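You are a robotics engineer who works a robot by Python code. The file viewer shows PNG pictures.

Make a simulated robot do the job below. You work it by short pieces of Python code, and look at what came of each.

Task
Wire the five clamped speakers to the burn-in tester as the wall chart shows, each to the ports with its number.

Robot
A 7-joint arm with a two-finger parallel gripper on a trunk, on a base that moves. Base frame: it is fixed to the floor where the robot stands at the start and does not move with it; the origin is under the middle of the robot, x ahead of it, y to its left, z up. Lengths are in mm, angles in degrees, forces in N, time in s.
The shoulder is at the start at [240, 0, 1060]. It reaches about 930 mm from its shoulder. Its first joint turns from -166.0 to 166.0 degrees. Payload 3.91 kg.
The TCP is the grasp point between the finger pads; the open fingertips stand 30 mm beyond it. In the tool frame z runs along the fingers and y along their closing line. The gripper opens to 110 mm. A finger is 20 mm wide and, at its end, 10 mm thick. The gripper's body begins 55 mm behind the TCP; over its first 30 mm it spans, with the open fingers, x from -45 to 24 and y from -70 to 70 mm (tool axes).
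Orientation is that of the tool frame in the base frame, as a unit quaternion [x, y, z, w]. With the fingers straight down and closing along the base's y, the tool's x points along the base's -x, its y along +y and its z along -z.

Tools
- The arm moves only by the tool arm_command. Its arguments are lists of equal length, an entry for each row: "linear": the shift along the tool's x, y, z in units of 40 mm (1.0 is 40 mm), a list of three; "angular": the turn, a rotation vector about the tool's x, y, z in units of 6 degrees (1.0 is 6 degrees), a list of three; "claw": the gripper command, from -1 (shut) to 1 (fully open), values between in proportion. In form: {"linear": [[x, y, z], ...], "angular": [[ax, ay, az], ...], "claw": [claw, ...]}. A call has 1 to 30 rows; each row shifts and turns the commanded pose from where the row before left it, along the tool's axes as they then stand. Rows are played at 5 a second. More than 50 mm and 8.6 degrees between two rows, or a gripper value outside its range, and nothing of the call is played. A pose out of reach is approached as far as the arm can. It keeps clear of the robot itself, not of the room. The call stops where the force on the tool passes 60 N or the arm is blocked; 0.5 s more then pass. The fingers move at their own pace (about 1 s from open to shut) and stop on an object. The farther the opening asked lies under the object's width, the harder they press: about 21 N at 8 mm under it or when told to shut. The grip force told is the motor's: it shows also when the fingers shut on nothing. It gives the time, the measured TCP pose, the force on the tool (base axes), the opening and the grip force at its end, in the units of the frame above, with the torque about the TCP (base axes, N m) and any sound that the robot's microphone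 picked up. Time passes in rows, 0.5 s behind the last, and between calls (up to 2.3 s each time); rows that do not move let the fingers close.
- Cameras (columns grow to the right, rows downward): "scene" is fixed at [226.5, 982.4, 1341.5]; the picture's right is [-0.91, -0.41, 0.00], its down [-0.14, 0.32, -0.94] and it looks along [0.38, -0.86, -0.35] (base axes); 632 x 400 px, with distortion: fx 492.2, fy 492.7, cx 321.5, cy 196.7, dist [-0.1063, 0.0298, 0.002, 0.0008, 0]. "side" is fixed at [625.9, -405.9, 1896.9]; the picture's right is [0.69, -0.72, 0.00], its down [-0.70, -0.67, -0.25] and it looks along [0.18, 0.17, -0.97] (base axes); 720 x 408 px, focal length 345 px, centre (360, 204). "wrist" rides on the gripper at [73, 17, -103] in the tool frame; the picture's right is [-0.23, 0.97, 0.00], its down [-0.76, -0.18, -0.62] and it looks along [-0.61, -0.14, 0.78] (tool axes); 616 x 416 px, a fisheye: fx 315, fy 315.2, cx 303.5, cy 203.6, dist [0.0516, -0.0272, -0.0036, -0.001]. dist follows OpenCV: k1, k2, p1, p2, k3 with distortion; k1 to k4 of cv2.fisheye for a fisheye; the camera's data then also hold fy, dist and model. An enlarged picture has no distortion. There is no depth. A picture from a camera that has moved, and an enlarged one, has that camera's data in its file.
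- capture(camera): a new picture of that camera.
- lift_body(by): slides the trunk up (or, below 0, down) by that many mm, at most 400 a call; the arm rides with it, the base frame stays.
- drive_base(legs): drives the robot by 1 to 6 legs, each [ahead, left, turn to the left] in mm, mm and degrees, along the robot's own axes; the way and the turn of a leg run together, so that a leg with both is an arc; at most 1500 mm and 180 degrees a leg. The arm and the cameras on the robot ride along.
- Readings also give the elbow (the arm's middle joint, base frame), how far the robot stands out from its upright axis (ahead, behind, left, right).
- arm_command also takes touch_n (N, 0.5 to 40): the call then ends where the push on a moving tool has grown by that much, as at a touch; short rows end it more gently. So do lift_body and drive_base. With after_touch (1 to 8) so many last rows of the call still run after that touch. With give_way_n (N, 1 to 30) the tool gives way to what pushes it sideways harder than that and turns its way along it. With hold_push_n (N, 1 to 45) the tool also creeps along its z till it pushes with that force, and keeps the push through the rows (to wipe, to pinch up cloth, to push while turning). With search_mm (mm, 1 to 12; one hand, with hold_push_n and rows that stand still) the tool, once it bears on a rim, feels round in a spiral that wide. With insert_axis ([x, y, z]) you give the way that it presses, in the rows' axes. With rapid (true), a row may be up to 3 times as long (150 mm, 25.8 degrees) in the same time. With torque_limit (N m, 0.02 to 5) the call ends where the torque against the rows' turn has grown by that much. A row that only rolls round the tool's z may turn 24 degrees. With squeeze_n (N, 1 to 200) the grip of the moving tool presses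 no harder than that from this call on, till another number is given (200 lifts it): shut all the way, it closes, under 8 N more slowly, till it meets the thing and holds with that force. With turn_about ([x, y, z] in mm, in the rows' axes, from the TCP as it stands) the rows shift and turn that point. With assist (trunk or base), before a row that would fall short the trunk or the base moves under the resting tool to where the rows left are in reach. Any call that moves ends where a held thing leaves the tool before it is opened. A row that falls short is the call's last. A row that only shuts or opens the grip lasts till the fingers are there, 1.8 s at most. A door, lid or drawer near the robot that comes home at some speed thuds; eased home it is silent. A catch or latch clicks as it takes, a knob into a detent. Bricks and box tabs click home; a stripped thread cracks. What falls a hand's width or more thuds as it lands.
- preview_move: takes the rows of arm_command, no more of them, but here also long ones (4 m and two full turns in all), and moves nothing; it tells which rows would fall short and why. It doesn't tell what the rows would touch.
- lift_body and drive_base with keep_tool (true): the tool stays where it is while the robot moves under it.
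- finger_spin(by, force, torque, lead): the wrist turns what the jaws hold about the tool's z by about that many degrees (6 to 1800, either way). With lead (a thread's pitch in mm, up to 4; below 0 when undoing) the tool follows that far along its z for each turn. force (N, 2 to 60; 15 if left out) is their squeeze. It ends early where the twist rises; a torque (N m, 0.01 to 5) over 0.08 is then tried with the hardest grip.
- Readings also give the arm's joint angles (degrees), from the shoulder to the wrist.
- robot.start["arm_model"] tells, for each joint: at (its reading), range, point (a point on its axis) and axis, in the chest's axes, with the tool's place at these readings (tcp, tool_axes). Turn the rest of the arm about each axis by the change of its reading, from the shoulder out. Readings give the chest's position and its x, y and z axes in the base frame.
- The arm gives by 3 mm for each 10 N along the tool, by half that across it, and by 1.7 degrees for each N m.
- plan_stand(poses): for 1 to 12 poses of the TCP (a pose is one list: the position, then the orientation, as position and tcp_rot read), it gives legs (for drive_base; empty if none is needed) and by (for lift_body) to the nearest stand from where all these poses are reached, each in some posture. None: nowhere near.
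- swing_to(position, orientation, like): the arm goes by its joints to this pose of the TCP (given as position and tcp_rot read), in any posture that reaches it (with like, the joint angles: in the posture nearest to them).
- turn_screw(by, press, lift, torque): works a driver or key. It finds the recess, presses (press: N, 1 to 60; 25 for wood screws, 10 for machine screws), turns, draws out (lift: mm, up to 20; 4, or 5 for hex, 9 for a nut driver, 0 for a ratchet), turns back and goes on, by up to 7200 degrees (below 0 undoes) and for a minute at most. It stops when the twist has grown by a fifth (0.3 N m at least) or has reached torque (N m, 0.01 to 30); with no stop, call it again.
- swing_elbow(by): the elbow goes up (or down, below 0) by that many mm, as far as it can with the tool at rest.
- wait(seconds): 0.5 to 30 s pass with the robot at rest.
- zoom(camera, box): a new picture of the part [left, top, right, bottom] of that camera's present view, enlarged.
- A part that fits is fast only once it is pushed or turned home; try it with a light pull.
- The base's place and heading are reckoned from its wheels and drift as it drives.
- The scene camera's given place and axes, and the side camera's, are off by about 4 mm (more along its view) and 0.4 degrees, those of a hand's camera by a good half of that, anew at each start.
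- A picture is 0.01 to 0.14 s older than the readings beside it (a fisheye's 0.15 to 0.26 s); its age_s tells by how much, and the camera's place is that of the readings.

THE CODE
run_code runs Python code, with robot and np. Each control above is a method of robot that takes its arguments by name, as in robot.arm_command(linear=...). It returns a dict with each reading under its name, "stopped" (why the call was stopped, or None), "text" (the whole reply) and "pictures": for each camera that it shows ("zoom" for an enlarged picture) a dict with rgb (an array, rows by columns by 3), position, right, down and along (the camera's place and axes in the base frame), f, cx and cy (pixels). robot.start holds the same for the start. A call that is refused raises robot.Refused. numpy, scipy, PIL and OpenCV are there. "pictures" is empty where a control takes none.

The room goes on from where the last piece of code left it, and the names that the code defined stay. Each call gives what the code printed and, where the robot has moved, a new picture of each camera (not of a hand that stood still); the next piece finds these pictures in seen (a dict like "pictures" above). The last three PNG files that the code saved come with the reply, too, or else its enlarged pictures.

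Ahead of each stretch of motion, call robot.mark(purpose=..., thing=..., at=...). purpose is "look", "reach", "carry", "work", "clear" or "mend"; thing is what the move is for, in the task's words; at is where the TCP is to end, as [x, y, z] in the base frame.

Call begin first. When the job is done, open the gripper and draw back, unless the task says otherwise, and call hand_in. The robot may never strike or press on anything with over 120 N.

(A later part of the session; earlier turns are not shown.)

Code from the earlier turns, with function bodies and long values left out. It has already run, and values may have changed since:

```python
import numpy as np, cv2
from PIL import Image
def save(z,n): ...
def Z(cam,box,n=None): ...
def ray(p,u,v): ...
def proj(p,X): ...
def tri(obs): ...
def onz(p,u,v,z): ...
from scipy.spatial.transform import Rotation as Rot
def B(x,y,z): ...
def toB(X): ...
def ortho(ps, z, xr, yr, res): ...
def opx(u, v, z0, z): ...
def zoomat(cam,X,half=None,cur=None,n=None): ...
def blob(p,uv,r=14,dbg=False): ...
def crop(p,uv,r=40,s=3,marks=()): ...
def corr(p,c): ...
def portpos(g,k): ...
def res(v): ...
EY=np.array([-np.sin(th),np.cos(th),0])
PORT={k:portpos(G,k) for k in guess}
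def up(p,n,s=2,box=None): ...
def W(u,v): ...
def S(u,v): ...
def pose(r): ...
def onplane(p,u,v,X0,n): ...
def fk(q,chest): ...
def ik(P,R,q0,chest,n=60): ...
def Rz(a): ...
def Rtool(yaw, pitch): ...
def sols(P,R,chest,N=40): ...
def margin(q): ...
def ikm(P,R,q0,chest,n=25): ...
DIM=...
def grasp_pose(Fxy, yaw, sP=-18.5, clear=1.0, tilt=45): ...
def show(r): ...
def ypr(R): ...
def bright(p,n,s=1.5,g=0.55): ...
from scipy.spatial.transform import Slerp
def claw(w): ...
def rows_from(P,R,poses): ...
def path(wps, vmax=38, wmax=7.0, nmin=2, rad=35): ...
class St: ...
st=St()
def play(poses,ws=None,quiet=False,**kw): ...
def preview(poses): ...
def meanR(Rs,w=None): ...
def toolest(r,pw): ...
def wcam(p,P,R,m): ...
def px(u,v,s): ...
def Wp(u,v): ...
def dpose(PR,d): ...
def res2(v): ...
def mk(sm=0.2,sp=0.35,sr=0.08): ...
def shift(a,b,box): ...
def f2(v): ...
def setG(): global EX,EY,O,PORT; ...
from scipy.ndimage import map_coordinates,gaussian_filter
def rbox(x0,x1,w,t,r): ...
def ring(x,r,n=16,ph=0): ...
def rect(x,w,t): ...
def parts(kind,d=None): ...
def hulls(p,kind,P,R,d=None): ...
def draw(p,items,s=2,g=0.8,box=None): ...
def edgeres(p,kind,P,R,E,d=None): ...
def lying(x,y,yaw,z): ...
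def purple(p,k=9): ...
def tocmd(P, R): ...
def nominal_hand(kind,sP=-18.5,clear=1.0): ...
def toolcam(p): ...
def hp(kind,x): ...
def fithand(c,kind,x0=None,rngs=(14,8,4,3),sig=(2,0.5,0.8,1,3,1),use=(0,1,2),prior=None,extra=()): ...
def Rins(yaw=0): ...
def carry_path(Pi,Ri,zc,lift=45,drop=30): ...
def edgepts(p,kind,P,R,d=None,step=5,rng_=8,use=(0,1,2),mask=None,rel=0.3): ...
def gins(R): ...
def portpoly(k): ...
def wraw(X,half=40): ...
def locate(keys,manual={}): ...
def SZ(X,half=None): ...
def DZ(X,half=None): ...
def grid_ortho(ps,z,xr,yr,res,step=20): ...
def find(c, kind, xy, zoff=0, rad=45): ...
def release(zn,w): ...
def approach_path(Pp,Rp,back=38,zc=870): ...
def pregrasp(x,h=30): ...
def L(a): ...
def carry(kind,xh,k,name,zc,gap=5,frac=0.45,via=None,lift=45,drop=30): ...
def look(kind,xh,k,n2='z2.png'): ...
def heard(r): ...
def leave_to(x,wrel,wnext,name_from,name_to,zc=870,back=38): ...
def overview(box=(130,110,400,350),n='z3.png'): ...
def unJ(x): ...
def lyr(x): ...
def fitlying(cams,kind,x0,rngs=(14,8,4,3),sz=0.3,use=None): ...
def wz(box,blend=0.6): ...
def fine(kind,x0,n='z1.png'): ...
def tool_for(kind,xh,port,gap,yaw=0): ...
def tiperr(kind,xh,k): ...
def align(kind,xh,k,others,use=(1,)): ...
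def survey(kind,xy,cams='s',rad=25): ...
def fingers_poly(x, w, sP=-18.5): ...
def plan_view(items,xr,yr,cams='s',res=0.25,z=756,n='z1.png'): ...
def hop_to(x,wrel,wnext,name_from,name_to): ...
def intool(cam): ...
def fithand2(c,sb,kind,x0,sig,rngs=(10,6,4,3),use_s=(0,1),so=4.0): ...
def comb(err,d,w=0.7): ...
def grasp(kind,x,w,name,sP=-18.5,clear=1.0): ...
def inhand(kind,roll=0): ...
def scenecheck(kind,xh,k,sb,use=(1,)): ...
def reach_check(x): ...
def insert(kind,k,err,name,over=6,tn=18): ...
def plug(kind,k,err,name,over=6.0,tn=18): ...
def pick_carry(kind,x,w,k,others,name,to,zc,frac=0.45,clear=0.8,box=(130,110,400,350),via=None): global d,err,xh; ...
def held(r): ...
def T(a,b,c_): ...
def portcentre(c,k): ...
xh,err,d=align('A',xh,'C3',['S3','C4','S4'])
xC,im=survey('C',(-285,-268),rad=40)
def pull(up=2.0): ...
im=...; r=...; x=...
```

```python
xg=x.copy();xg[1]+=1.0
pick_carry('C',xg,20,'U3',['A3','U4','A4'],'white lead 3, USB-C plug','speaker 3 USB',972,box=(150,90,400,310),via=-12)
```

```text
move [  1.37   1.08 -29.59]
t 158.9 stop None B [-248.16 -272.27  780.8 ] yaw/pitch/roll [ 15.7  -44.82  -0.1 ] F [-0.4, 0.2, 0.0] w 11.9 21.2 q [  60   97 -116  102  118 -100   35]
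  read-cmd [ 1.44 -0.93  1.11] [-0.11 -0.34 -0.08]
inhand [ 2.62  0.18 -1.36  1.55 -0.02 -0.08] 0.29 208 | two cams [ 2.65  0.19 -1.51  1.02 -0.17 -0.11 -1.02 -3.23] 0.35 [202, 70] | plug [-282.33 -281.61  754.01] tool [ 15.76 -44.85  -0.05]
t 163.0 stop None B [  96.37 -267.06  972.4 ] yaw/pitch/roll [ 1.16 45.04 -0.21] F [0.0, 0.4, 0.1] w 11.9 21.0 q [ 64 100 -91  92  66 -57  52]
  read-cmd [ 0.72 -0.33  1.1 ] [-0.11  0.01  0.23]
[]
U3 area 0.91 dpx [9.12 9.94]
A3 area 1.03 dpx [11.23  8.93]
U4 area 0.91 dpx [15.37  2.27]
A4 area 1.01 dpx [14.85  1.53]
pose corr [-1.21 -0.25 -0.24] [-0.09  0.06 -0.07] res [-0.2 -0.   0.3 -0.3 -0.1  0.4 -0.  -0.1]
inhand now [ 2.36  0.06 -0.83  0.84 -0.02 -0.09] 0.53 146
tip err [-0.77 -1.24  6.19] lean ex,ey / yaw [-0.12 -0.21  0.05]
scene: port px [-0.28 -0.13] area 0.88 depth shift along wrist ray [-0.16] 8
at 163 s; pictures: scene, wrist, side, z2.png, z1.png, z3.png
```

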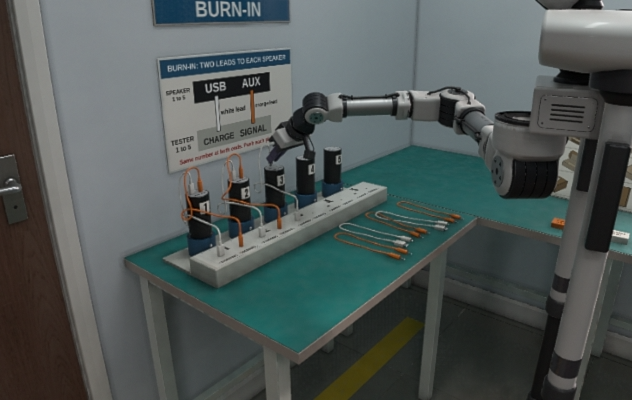

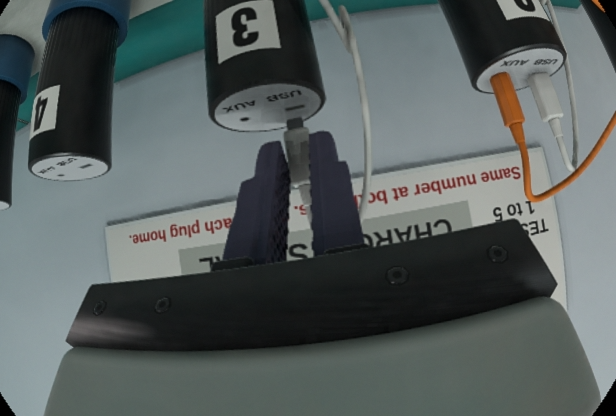

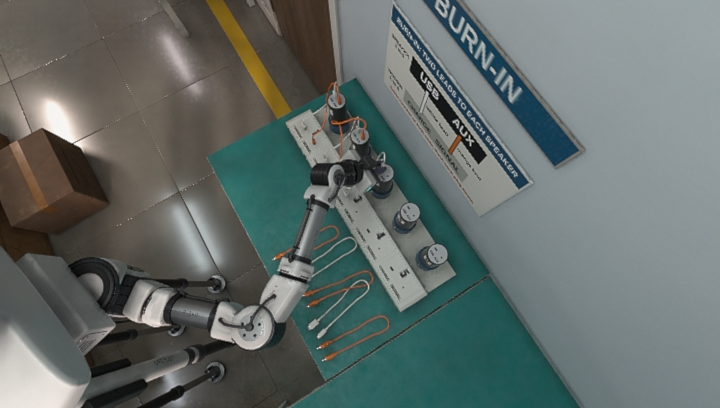

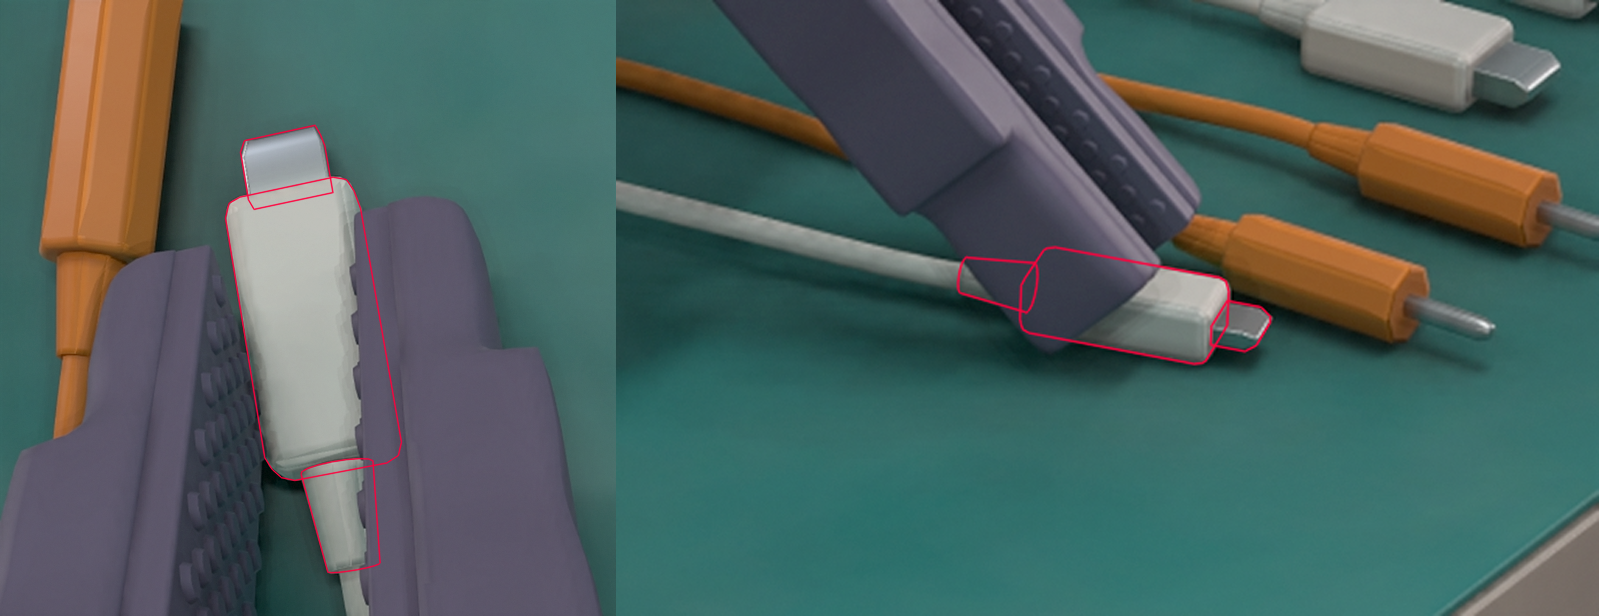

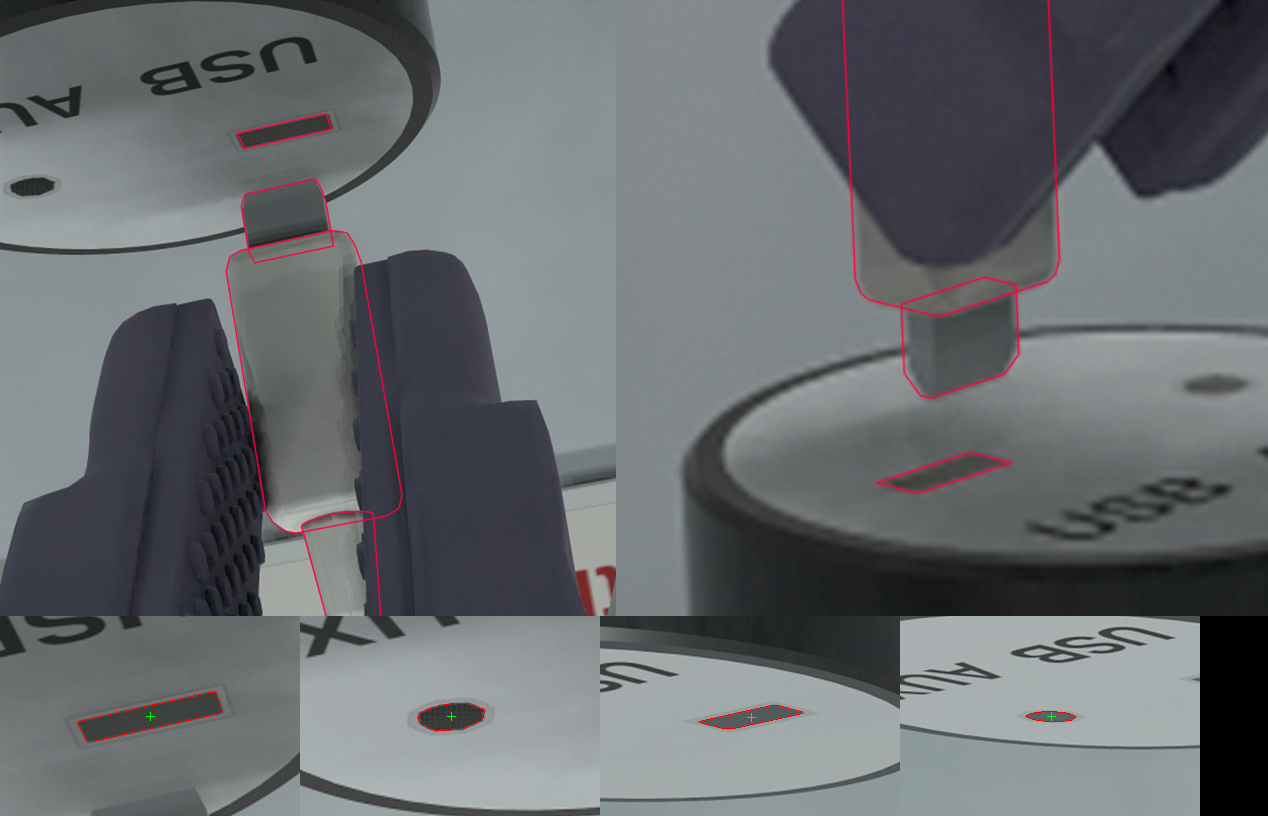

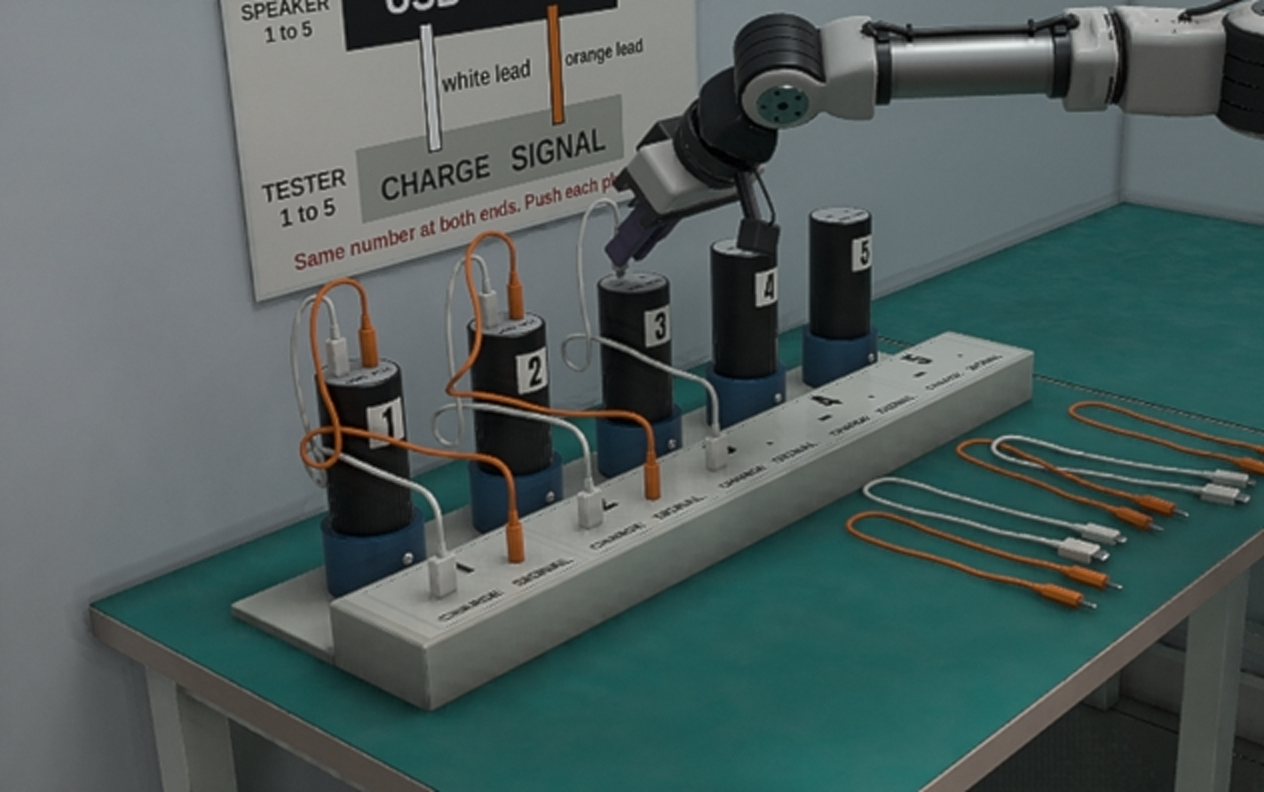

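```python
r=plug('C','U3',comb(err,d),'white lead 3, USB-C plug into speaker 3 USB',over=6.5)
xJ,im=survey('J',(-288,-340),rad=18)
if held(r):
    r=leave_to(xJ,21,22,'white lead 3, USB-C plug','orange lead 3, first plug',zc=950)
    if r: x=fine('J',xJ);overview((170,110,460,330))
```

```text
t 165.3 stop None B [  96.97 -266.59  959.2 ] yaw/pitch/roll [ 1.06 45.67 -0.34] F [-1.5, -0.4, 11.5] w 11.8 21.4 q [ 64  98 -92  92  63 -56  54]
  read-cmd [ 0.45 -1.08  7.13] [-0.35 -0.58  0.04]
['heard: snap']
t 166.3 stop None B [  97.48 -266.56  959.6 ] yaw/pitch/roll [ 0.78 44.93 -0.19] F [0.9, -1.5, -2.8] w 11.8 20.8 q [ 64  99 -92  92  64 -57  53]
  read-cmd [ 0.96 -1.05 -1.17] [-0.07  0.11 -0.13]
[] mean [-0.83, -2.15, -3.54]
J at [-301.36 -339.62    0.29  755.74    9.73] 0.12 78
released 20.9 [0.1, -0.2, -0.2] []
t 171.3 stop None B [-267.19 -339.01  809.1 ] yaw/pitch/roll [  0.1  -45.04  -0.23] F [0.0, -0.3, 0.2] w 21.7 0.1 q [  74   99 -113  104  122 -101   39]
  read-cmd [ 1.52  0.44 -0.18] [-0.15  0.08 -0.03]
[]
fine [-301.92 -338.89   -0.06  755.69   21.88] 0.2 224 moved [-0.56  0.73 -0.35]
at 171 s; pictures: scene, wrist, side, z2.png, z1.png, z3.png
```

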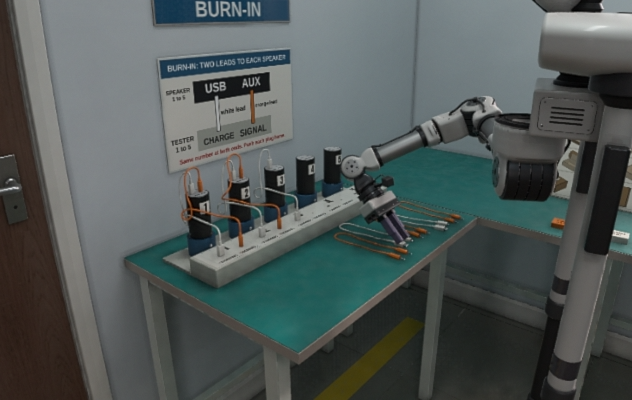

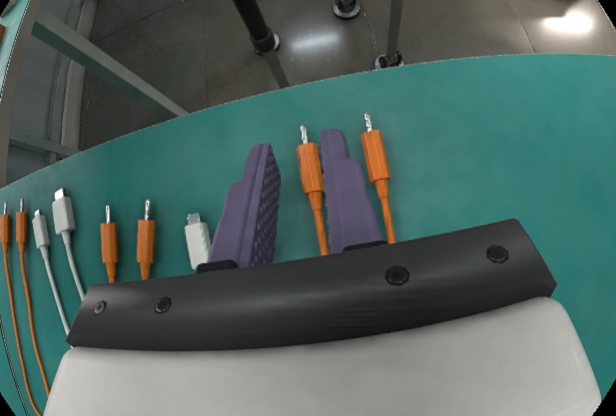

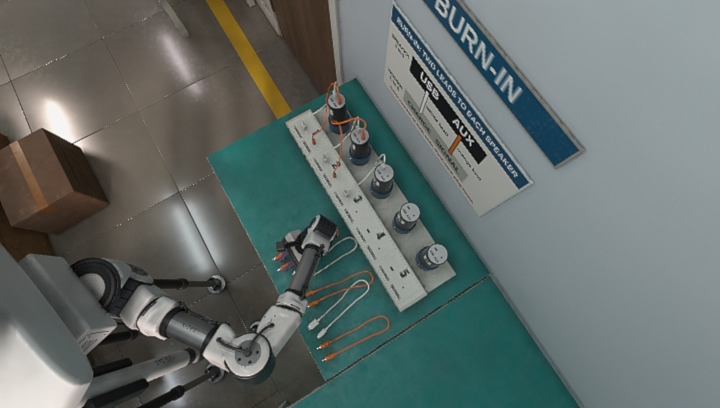

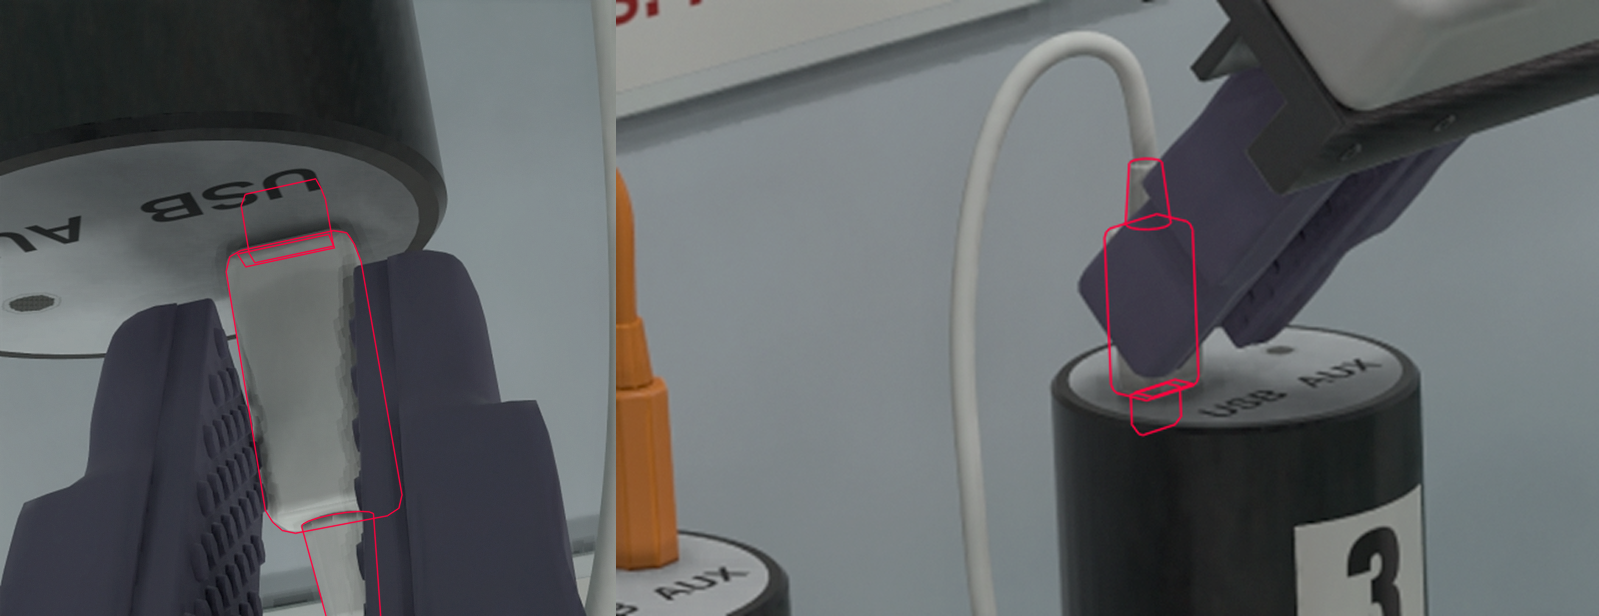

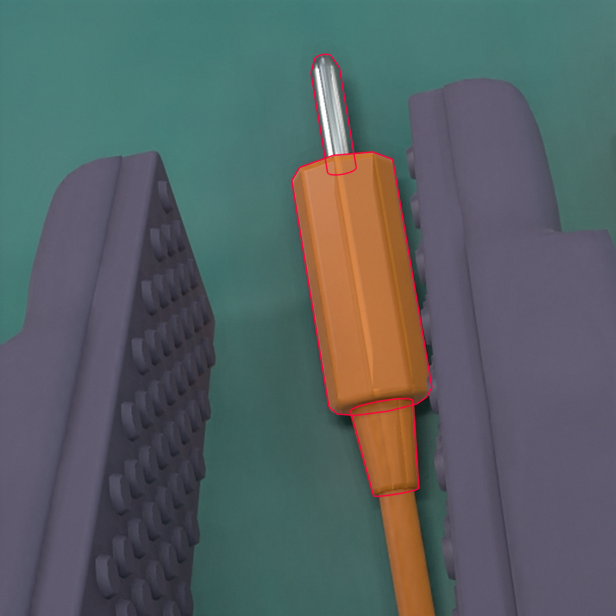

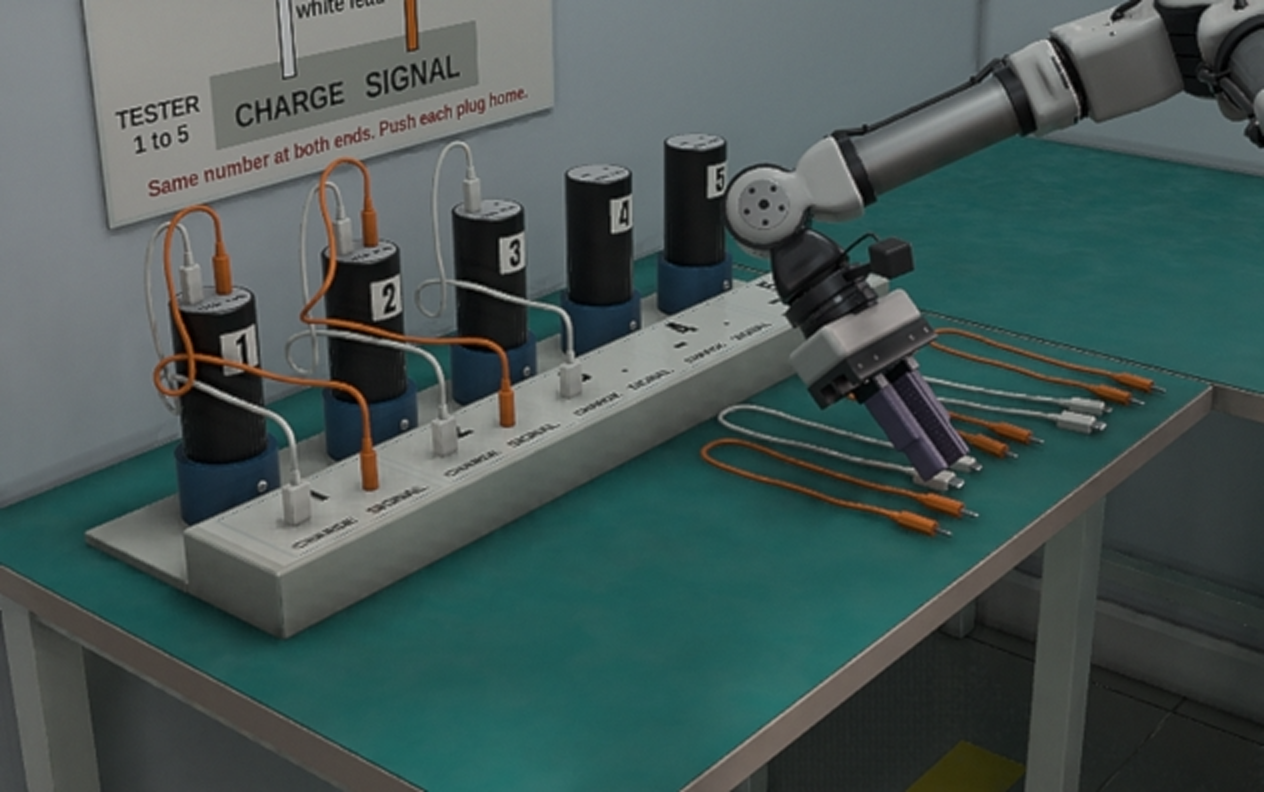

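```python
def carry(kind,xh,k,name,zc,gap=5,frac=0.45,via=None,lift=45,drop=30,side=0):
    Pi,Ri=tool_for(kind,xh,PORT[k],gap)
    sl=Slerp([0,1],Rot.from_matrix([st.R,Ri]));Rt=lambda t:sl(t).as_matrix()
    A=st.P+[0,0,lift];D=Pi+[0,0,drop if not side else 20]+side*EY;M=A+(D-A)*frac;M[2]=zc
    if via is not None: M=M+via*EY
    w=[(st.P,st.R),(A,Rt(0.03)),(M,Rt(0.55)),(D,Rt(1))]
    if side:
        ps=path(w,vmax=32,wmax=7,rad=45)[:-1]
        ps+=[(Pi+side*a*EY+[0,0,b],Ri) for a,b in((0.92,18.5),(0.62,14),(0.3,10),(0.08,5.5),(0,2),(0,0))]
    else: ps=path(w+[(Pi,Ri)],vmax=32,wmax=7,rad=45)
    robot.mark(purpose='carry',thing=name,at=L(tool_for(kind,xh,PORT[k],-DIM[kind]['m'])[0]))
    lin,ang=rows_from(st.P,st.R,ps);t=robot.preview_move(linear=lin,angular=ang,claw=[-1]*len(lin))['text']
    if 'every row is in reach' not in t: print(t);return None
    return play(ps+[ps[-1]]*3,0)
def pick_carry(kind,x,w,k,others,name,to,zc,frac=0.45,clear=0.8,box=(130,110,400,350),via=None,side=0):
    global xh,err,d
    r=grasp(kind,x,w,name,clear=clear)
    xh,ok=inhand(kind,x[4] if abs(x[4])<18 else x[4]/0.7)
    xh[5]*=0.45;xh[1]*=0.5
    if kind=='C': xh[2]+=0.4;xh[0]-=0.1
    if not ok or r['stopped']: print('CHECK FAILED');return
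    r=carry(kind,xh,k,name+' to '+to,zc,frac=frac,via=via,side=side)
    if r is None or r['stopped']: return
    print(heard(r));xh,err,d=align(kind,xh,k,others);overview(box)
pick_carry('J',x,22,'S3',['C4','S4'],'orange lead 3, first plug','SIGNAL 3',892,clear=0.5,box=(170,110,460,330),side=22)
```

```text
move [ -1.88   0.48 -30.22]
t 174.1 stop None B [-269.8  -340.11  779.3 ] yaw/pitch/roll [  0.1  -45.04  -0.23] F [0.2, -0.1, -0.5] w 10.6 21.1 q [  74   96 -115  104  119 -100   38]
  read-cmd [ 0.8  -1.14  0.23] [-0.29  0.09  0.3 ]
inhand [-0.04 -0.08 -0.18 22.72  0.04 -0.54] 0.35 209 | two cams [-0.   -0.1  -0.29 23.23  0.11 -0.63 -0.39 -2.84] 0.29 [219, 75] | plug [-302.17 -339.54  755.33] tool [  0.03 -44.96  -0.31]
t 179.0 stop None B [ -22.33 -313.83  851.7 ] yaw/pitch/roll [ 0.15 44.84 -0.44] F [-0.5, -1.2, -0.4] w 10.5 21.2 q [  81   96 -104  116   46  -52   70]
  read-cmd [ 1.4  -0.95  0.45] [-0.06  0.09 -0.16]
[]
S3 area 1.1 dpx [-1.4  -4.81]
C4 area 0.95 dpx [ 6.57 -6.75]
S4 area 1.04 dpx [ 7.21 -6.07]
pose corr [-1.02  0.15  0.87] [-0.04  0.03  0.02] res [ 0.7 -0.1 -1.   0.1  0.3  0.1]
inhand now [-0.17 -0.24 -0.02 23.56  0.03 -0.83] 0.27 200
tip err [ 0.33 -0.52  5.77] lean ex,ey / yaw [  0.04   0.45 -23.68]
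scene: port px [-0.3   0.54] area 1.2 depth shift along wrist ray [0.1] 14
at 179 s; pictures: scene, wrist, side, z2.png, z1.png, z3.png
```

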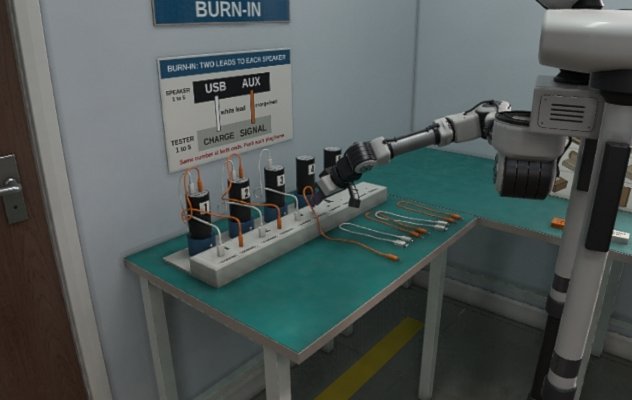

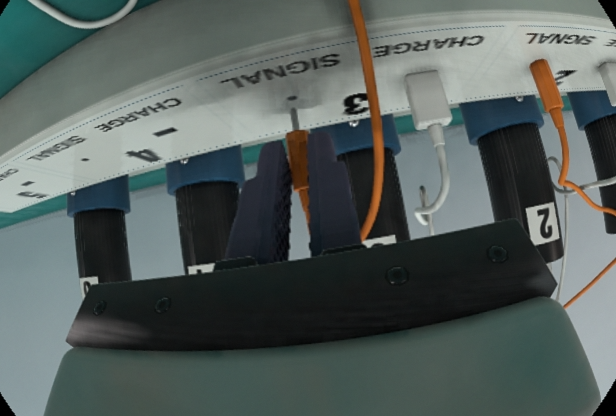

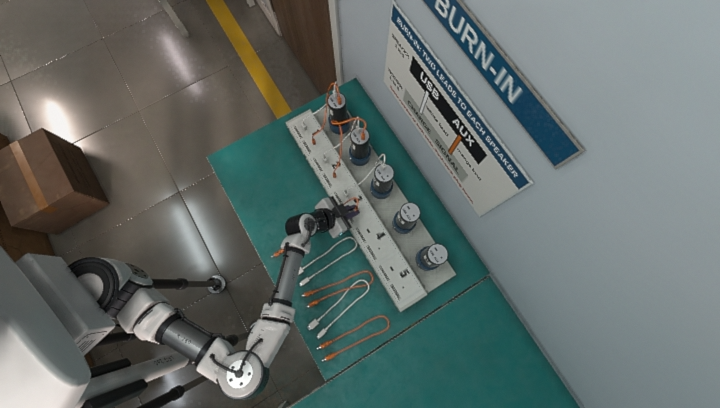

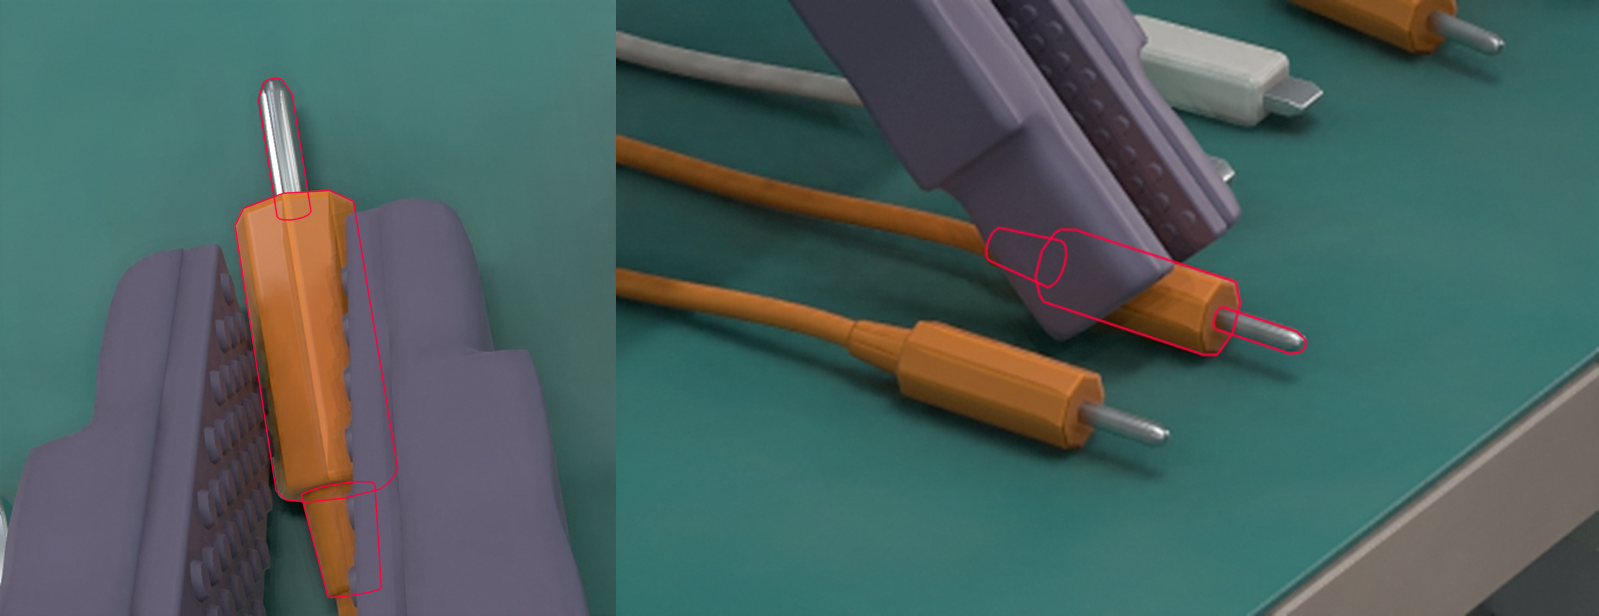

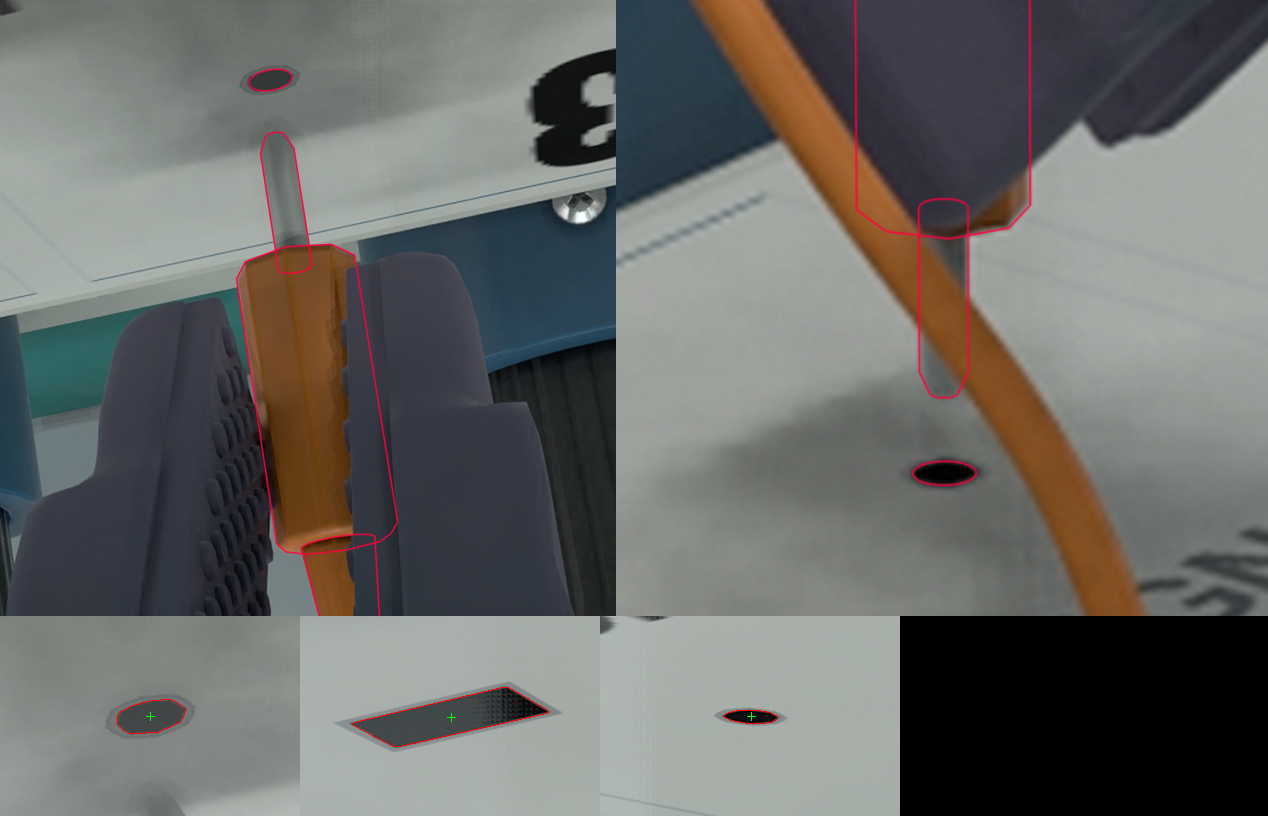

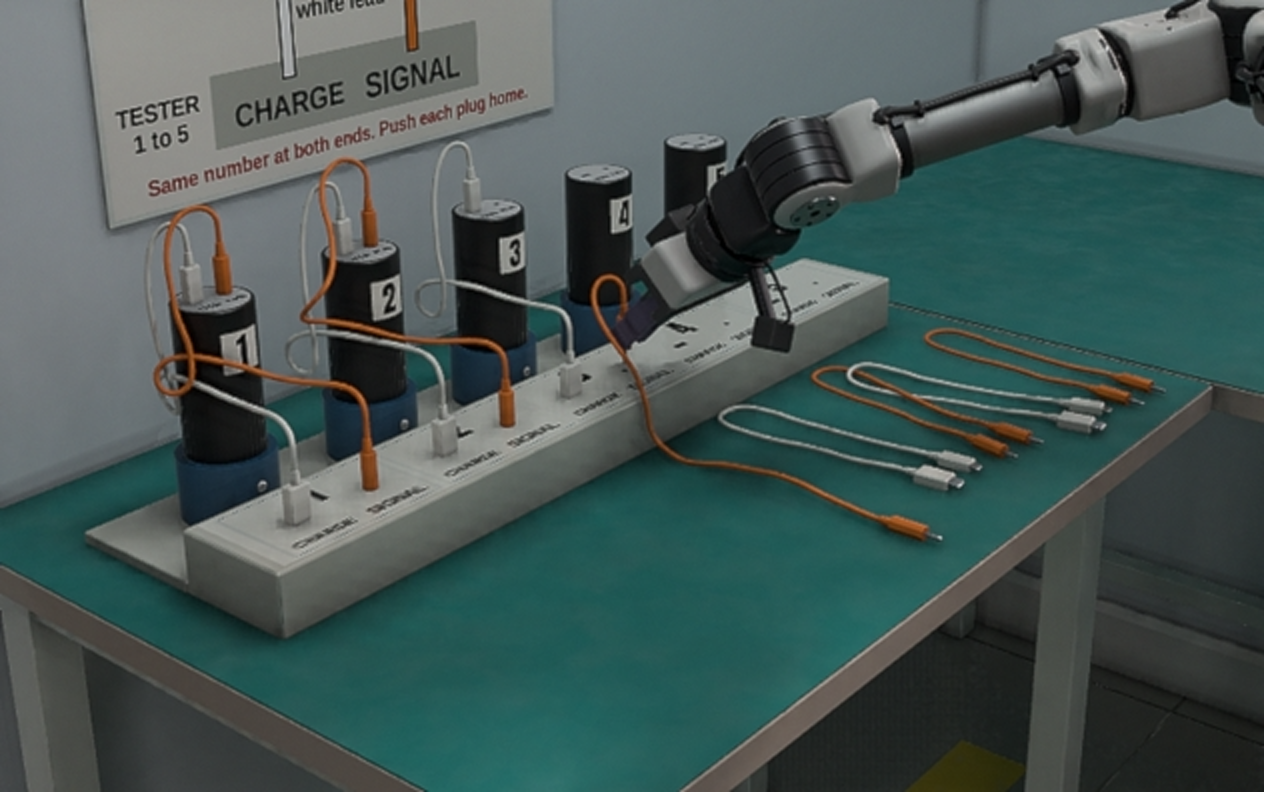

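```python
r=plug('J','S3',comb(err,d,0.3),'orange lead 3, first plug into SIGNAL 3')
xJ,im=survey('J',(-288,-288),rad=30)
if held(r):
    r=leave_to(xJ,21,23,'orange lead 3, first plug','orange lead 3, second plug',zc=870)
    if r: x=fine('J',xJ);overview((170,110,460,330))
```

```text
t 181.5 stop None B [ -22.37 -312.91  833.2 ] yaw/pitch/roll [ 0.32 45.64 -0.66] F [-0.9, 0.1, 11.1] w 10.5 21.2 q [  80   93 -105  116   41  -52   71]
  read-cmd [ 1.71 -0.55  7.41] [-0.41 -0.64 -0.15]
['heard: snap']
t 182.4 stop None B [ -22.89 -314.08  831.3 ] yaw/pitch/roll [ 0.27 44.58 -0.39] F [0.1, -0.9, -4.3] w 10.5 20.9 q [  80   94 -105  116   44  -52   71]
  read-cmd [ 1.2  -1.72 -2.69] [ 0.03  0.33 -0.01]
[] mean [0.7, -0.38, -3.72]
J at [-299.48 -288.76    0.84  755.74   11.34] 0.14 83
released 21.2 [-0.3, 0.7, -0.1] []
t 187.4 stop None B [-265.28 -288.56  811.1 ] yaw/pitch/roll [  0.8  -45.01  -0.06] F [-0.8, 0.1, -0.5] w 23.4 0.0 q [  69   99 -112  106  125  -98   43]
  read-cmd [ 1.57 -0.28  1.82] [-0.04  0.02  0.01]
[]
fine [-299.73 -287.1     0.37  755.72    7.81] 0.17 223 moved [-0.25  1.66 -0.47]
at 187 s; pictures: scene, wrist, side, z2.png, z1.png, z3.png
```

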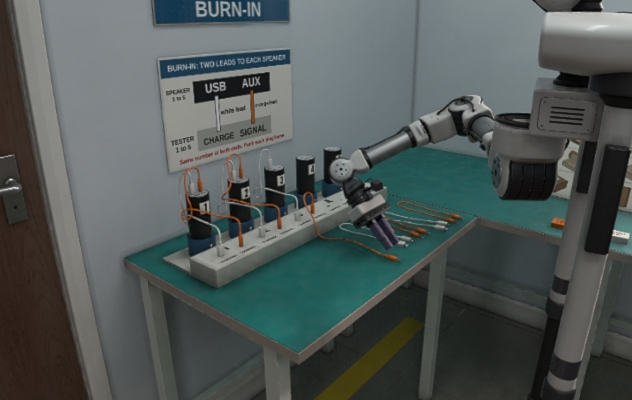

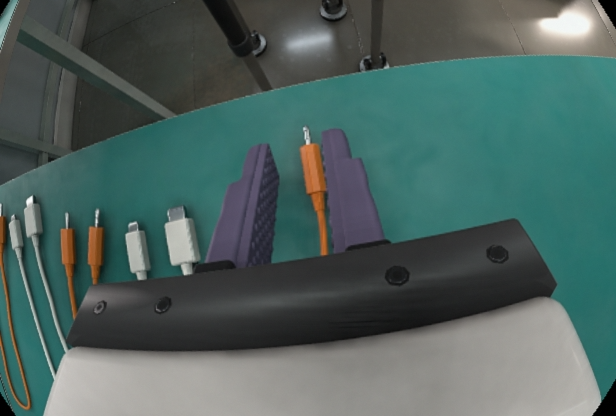

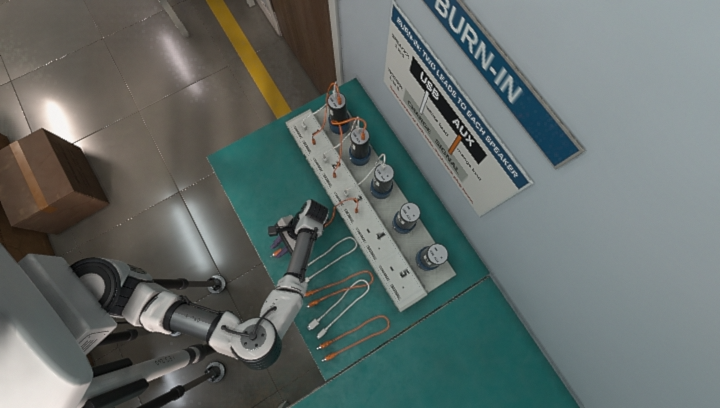

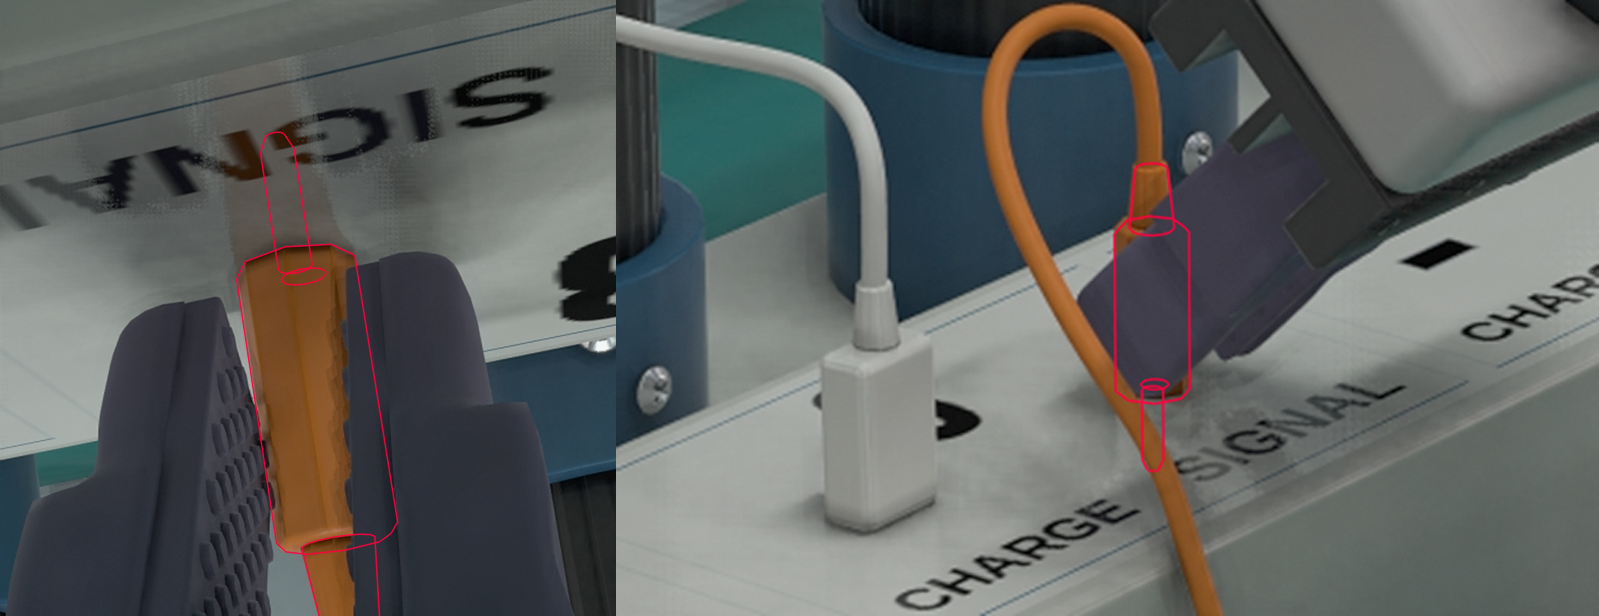

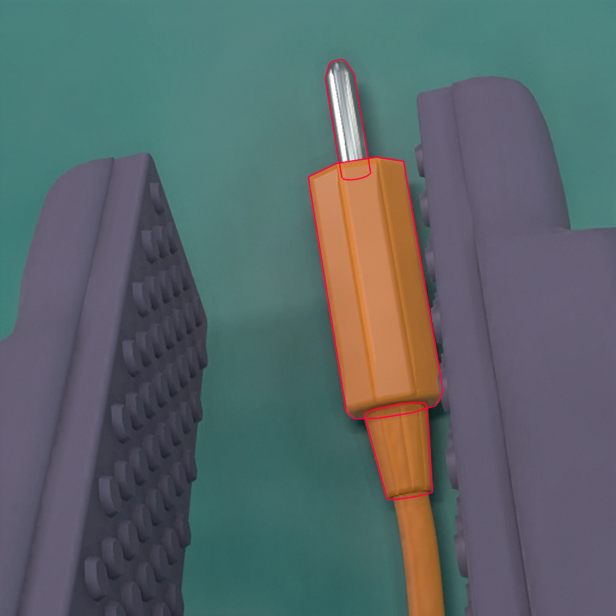

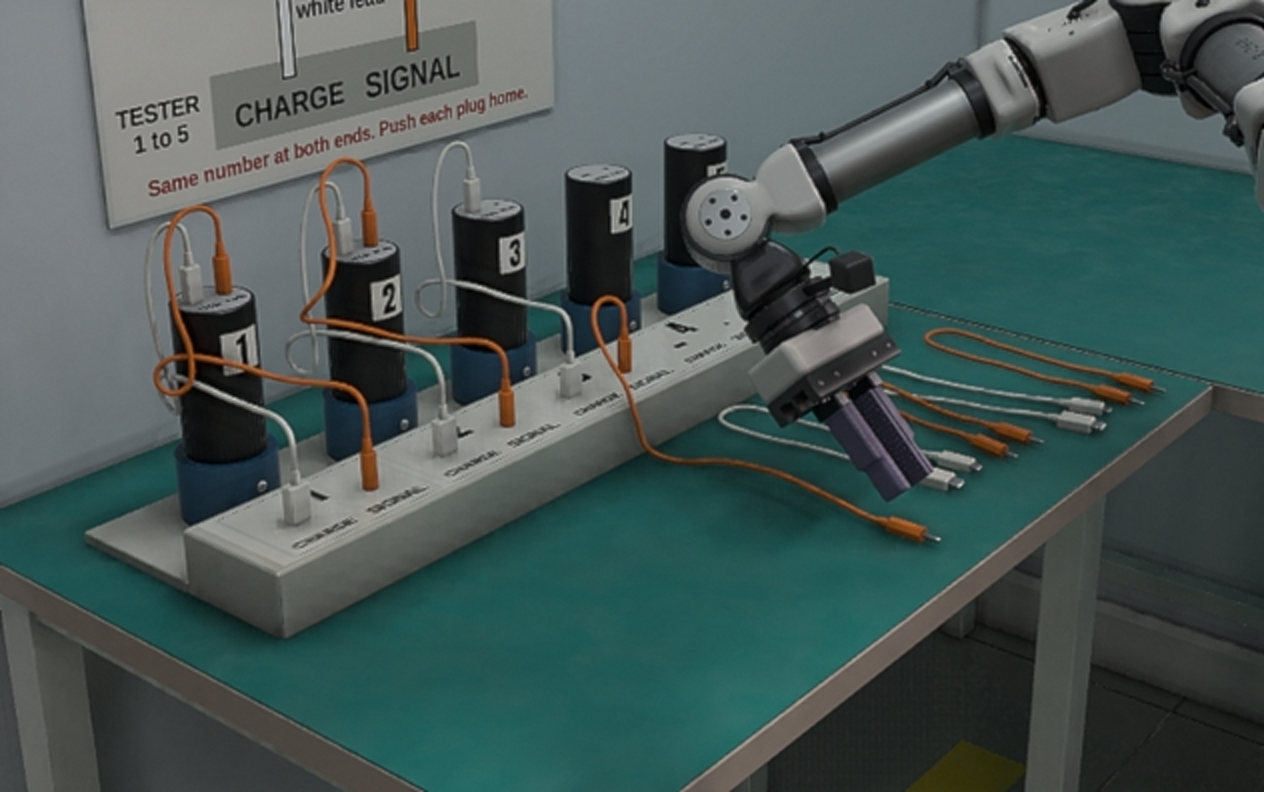

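```python
pick_carry('J',x,23,'A3',['U4','A4'],'orange lead 3, second plug','speaker 3 AUX',975,clear=0.5,box=(170,80,440,300),via=-22)
```

```text
move [ -1.36   1.95 -31.52]
t 190.1 stop None B [-266.71 -288.63  778.3 ] yaw/pitch/roll [  0.22 -45.07   0.07] F [-0.2, -0.5, 1.3] w 10.5 21.2 q [  68   96 -115  104  122  -96   44]
  read-cmd [ 1.49 -2.29  0.54] [ 0.06  0.03 -0.21]
inhand [ 0.91 -0.    0.73  8.58  0.05 -0.34] 0.25 210 | two cams [ 0.81 -0.03  0.95  9.84  0.47 -0.32 -1.11 -3.81] 0.3 [203, 77] | plug [-300.48 -287.6   755.13] tool [  0.26 -45.05   0.05]
t 194.4 stop None B [  99.09 -292.3   978.2 ] yaw/pitch/roll [ 0.1  44.91 -0.03] F [0.3, -0.3, -0.2] w 10.5 21.2 q [ 66 100 -91  90  67 -56  50]
  read-cmd [0.61 1.07 1.29] [ 0.13 -0.01  0.08]
[]
A3 area 1.02 dpx [8.08 6.67]
U4 area 0.92 dpx [14.22  2.16]
A4 area 1.04 dpx [13.4   1.22]
pose corr [-1.14 -0.27  0.02] [-0.04  0.04 -0.04] res [ 0.2 -0.1 -0.5 -0.1  0.2  0.2]
inhand now [ 0.78  0.01  0.95  9.25  0.04 -0.2 ] 0.13 218
tip err [-0.11  0.4   6.26] lean ex,ey / yaw [-0.05  0.04 -9.2 ]
scene: port px [-0.19  0.38] area 0.97 depth shift along wrist ray [-0.54] 32
at 194 s; pictures: scene, wrist, side, z2.png, z1.png, z3.png
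```

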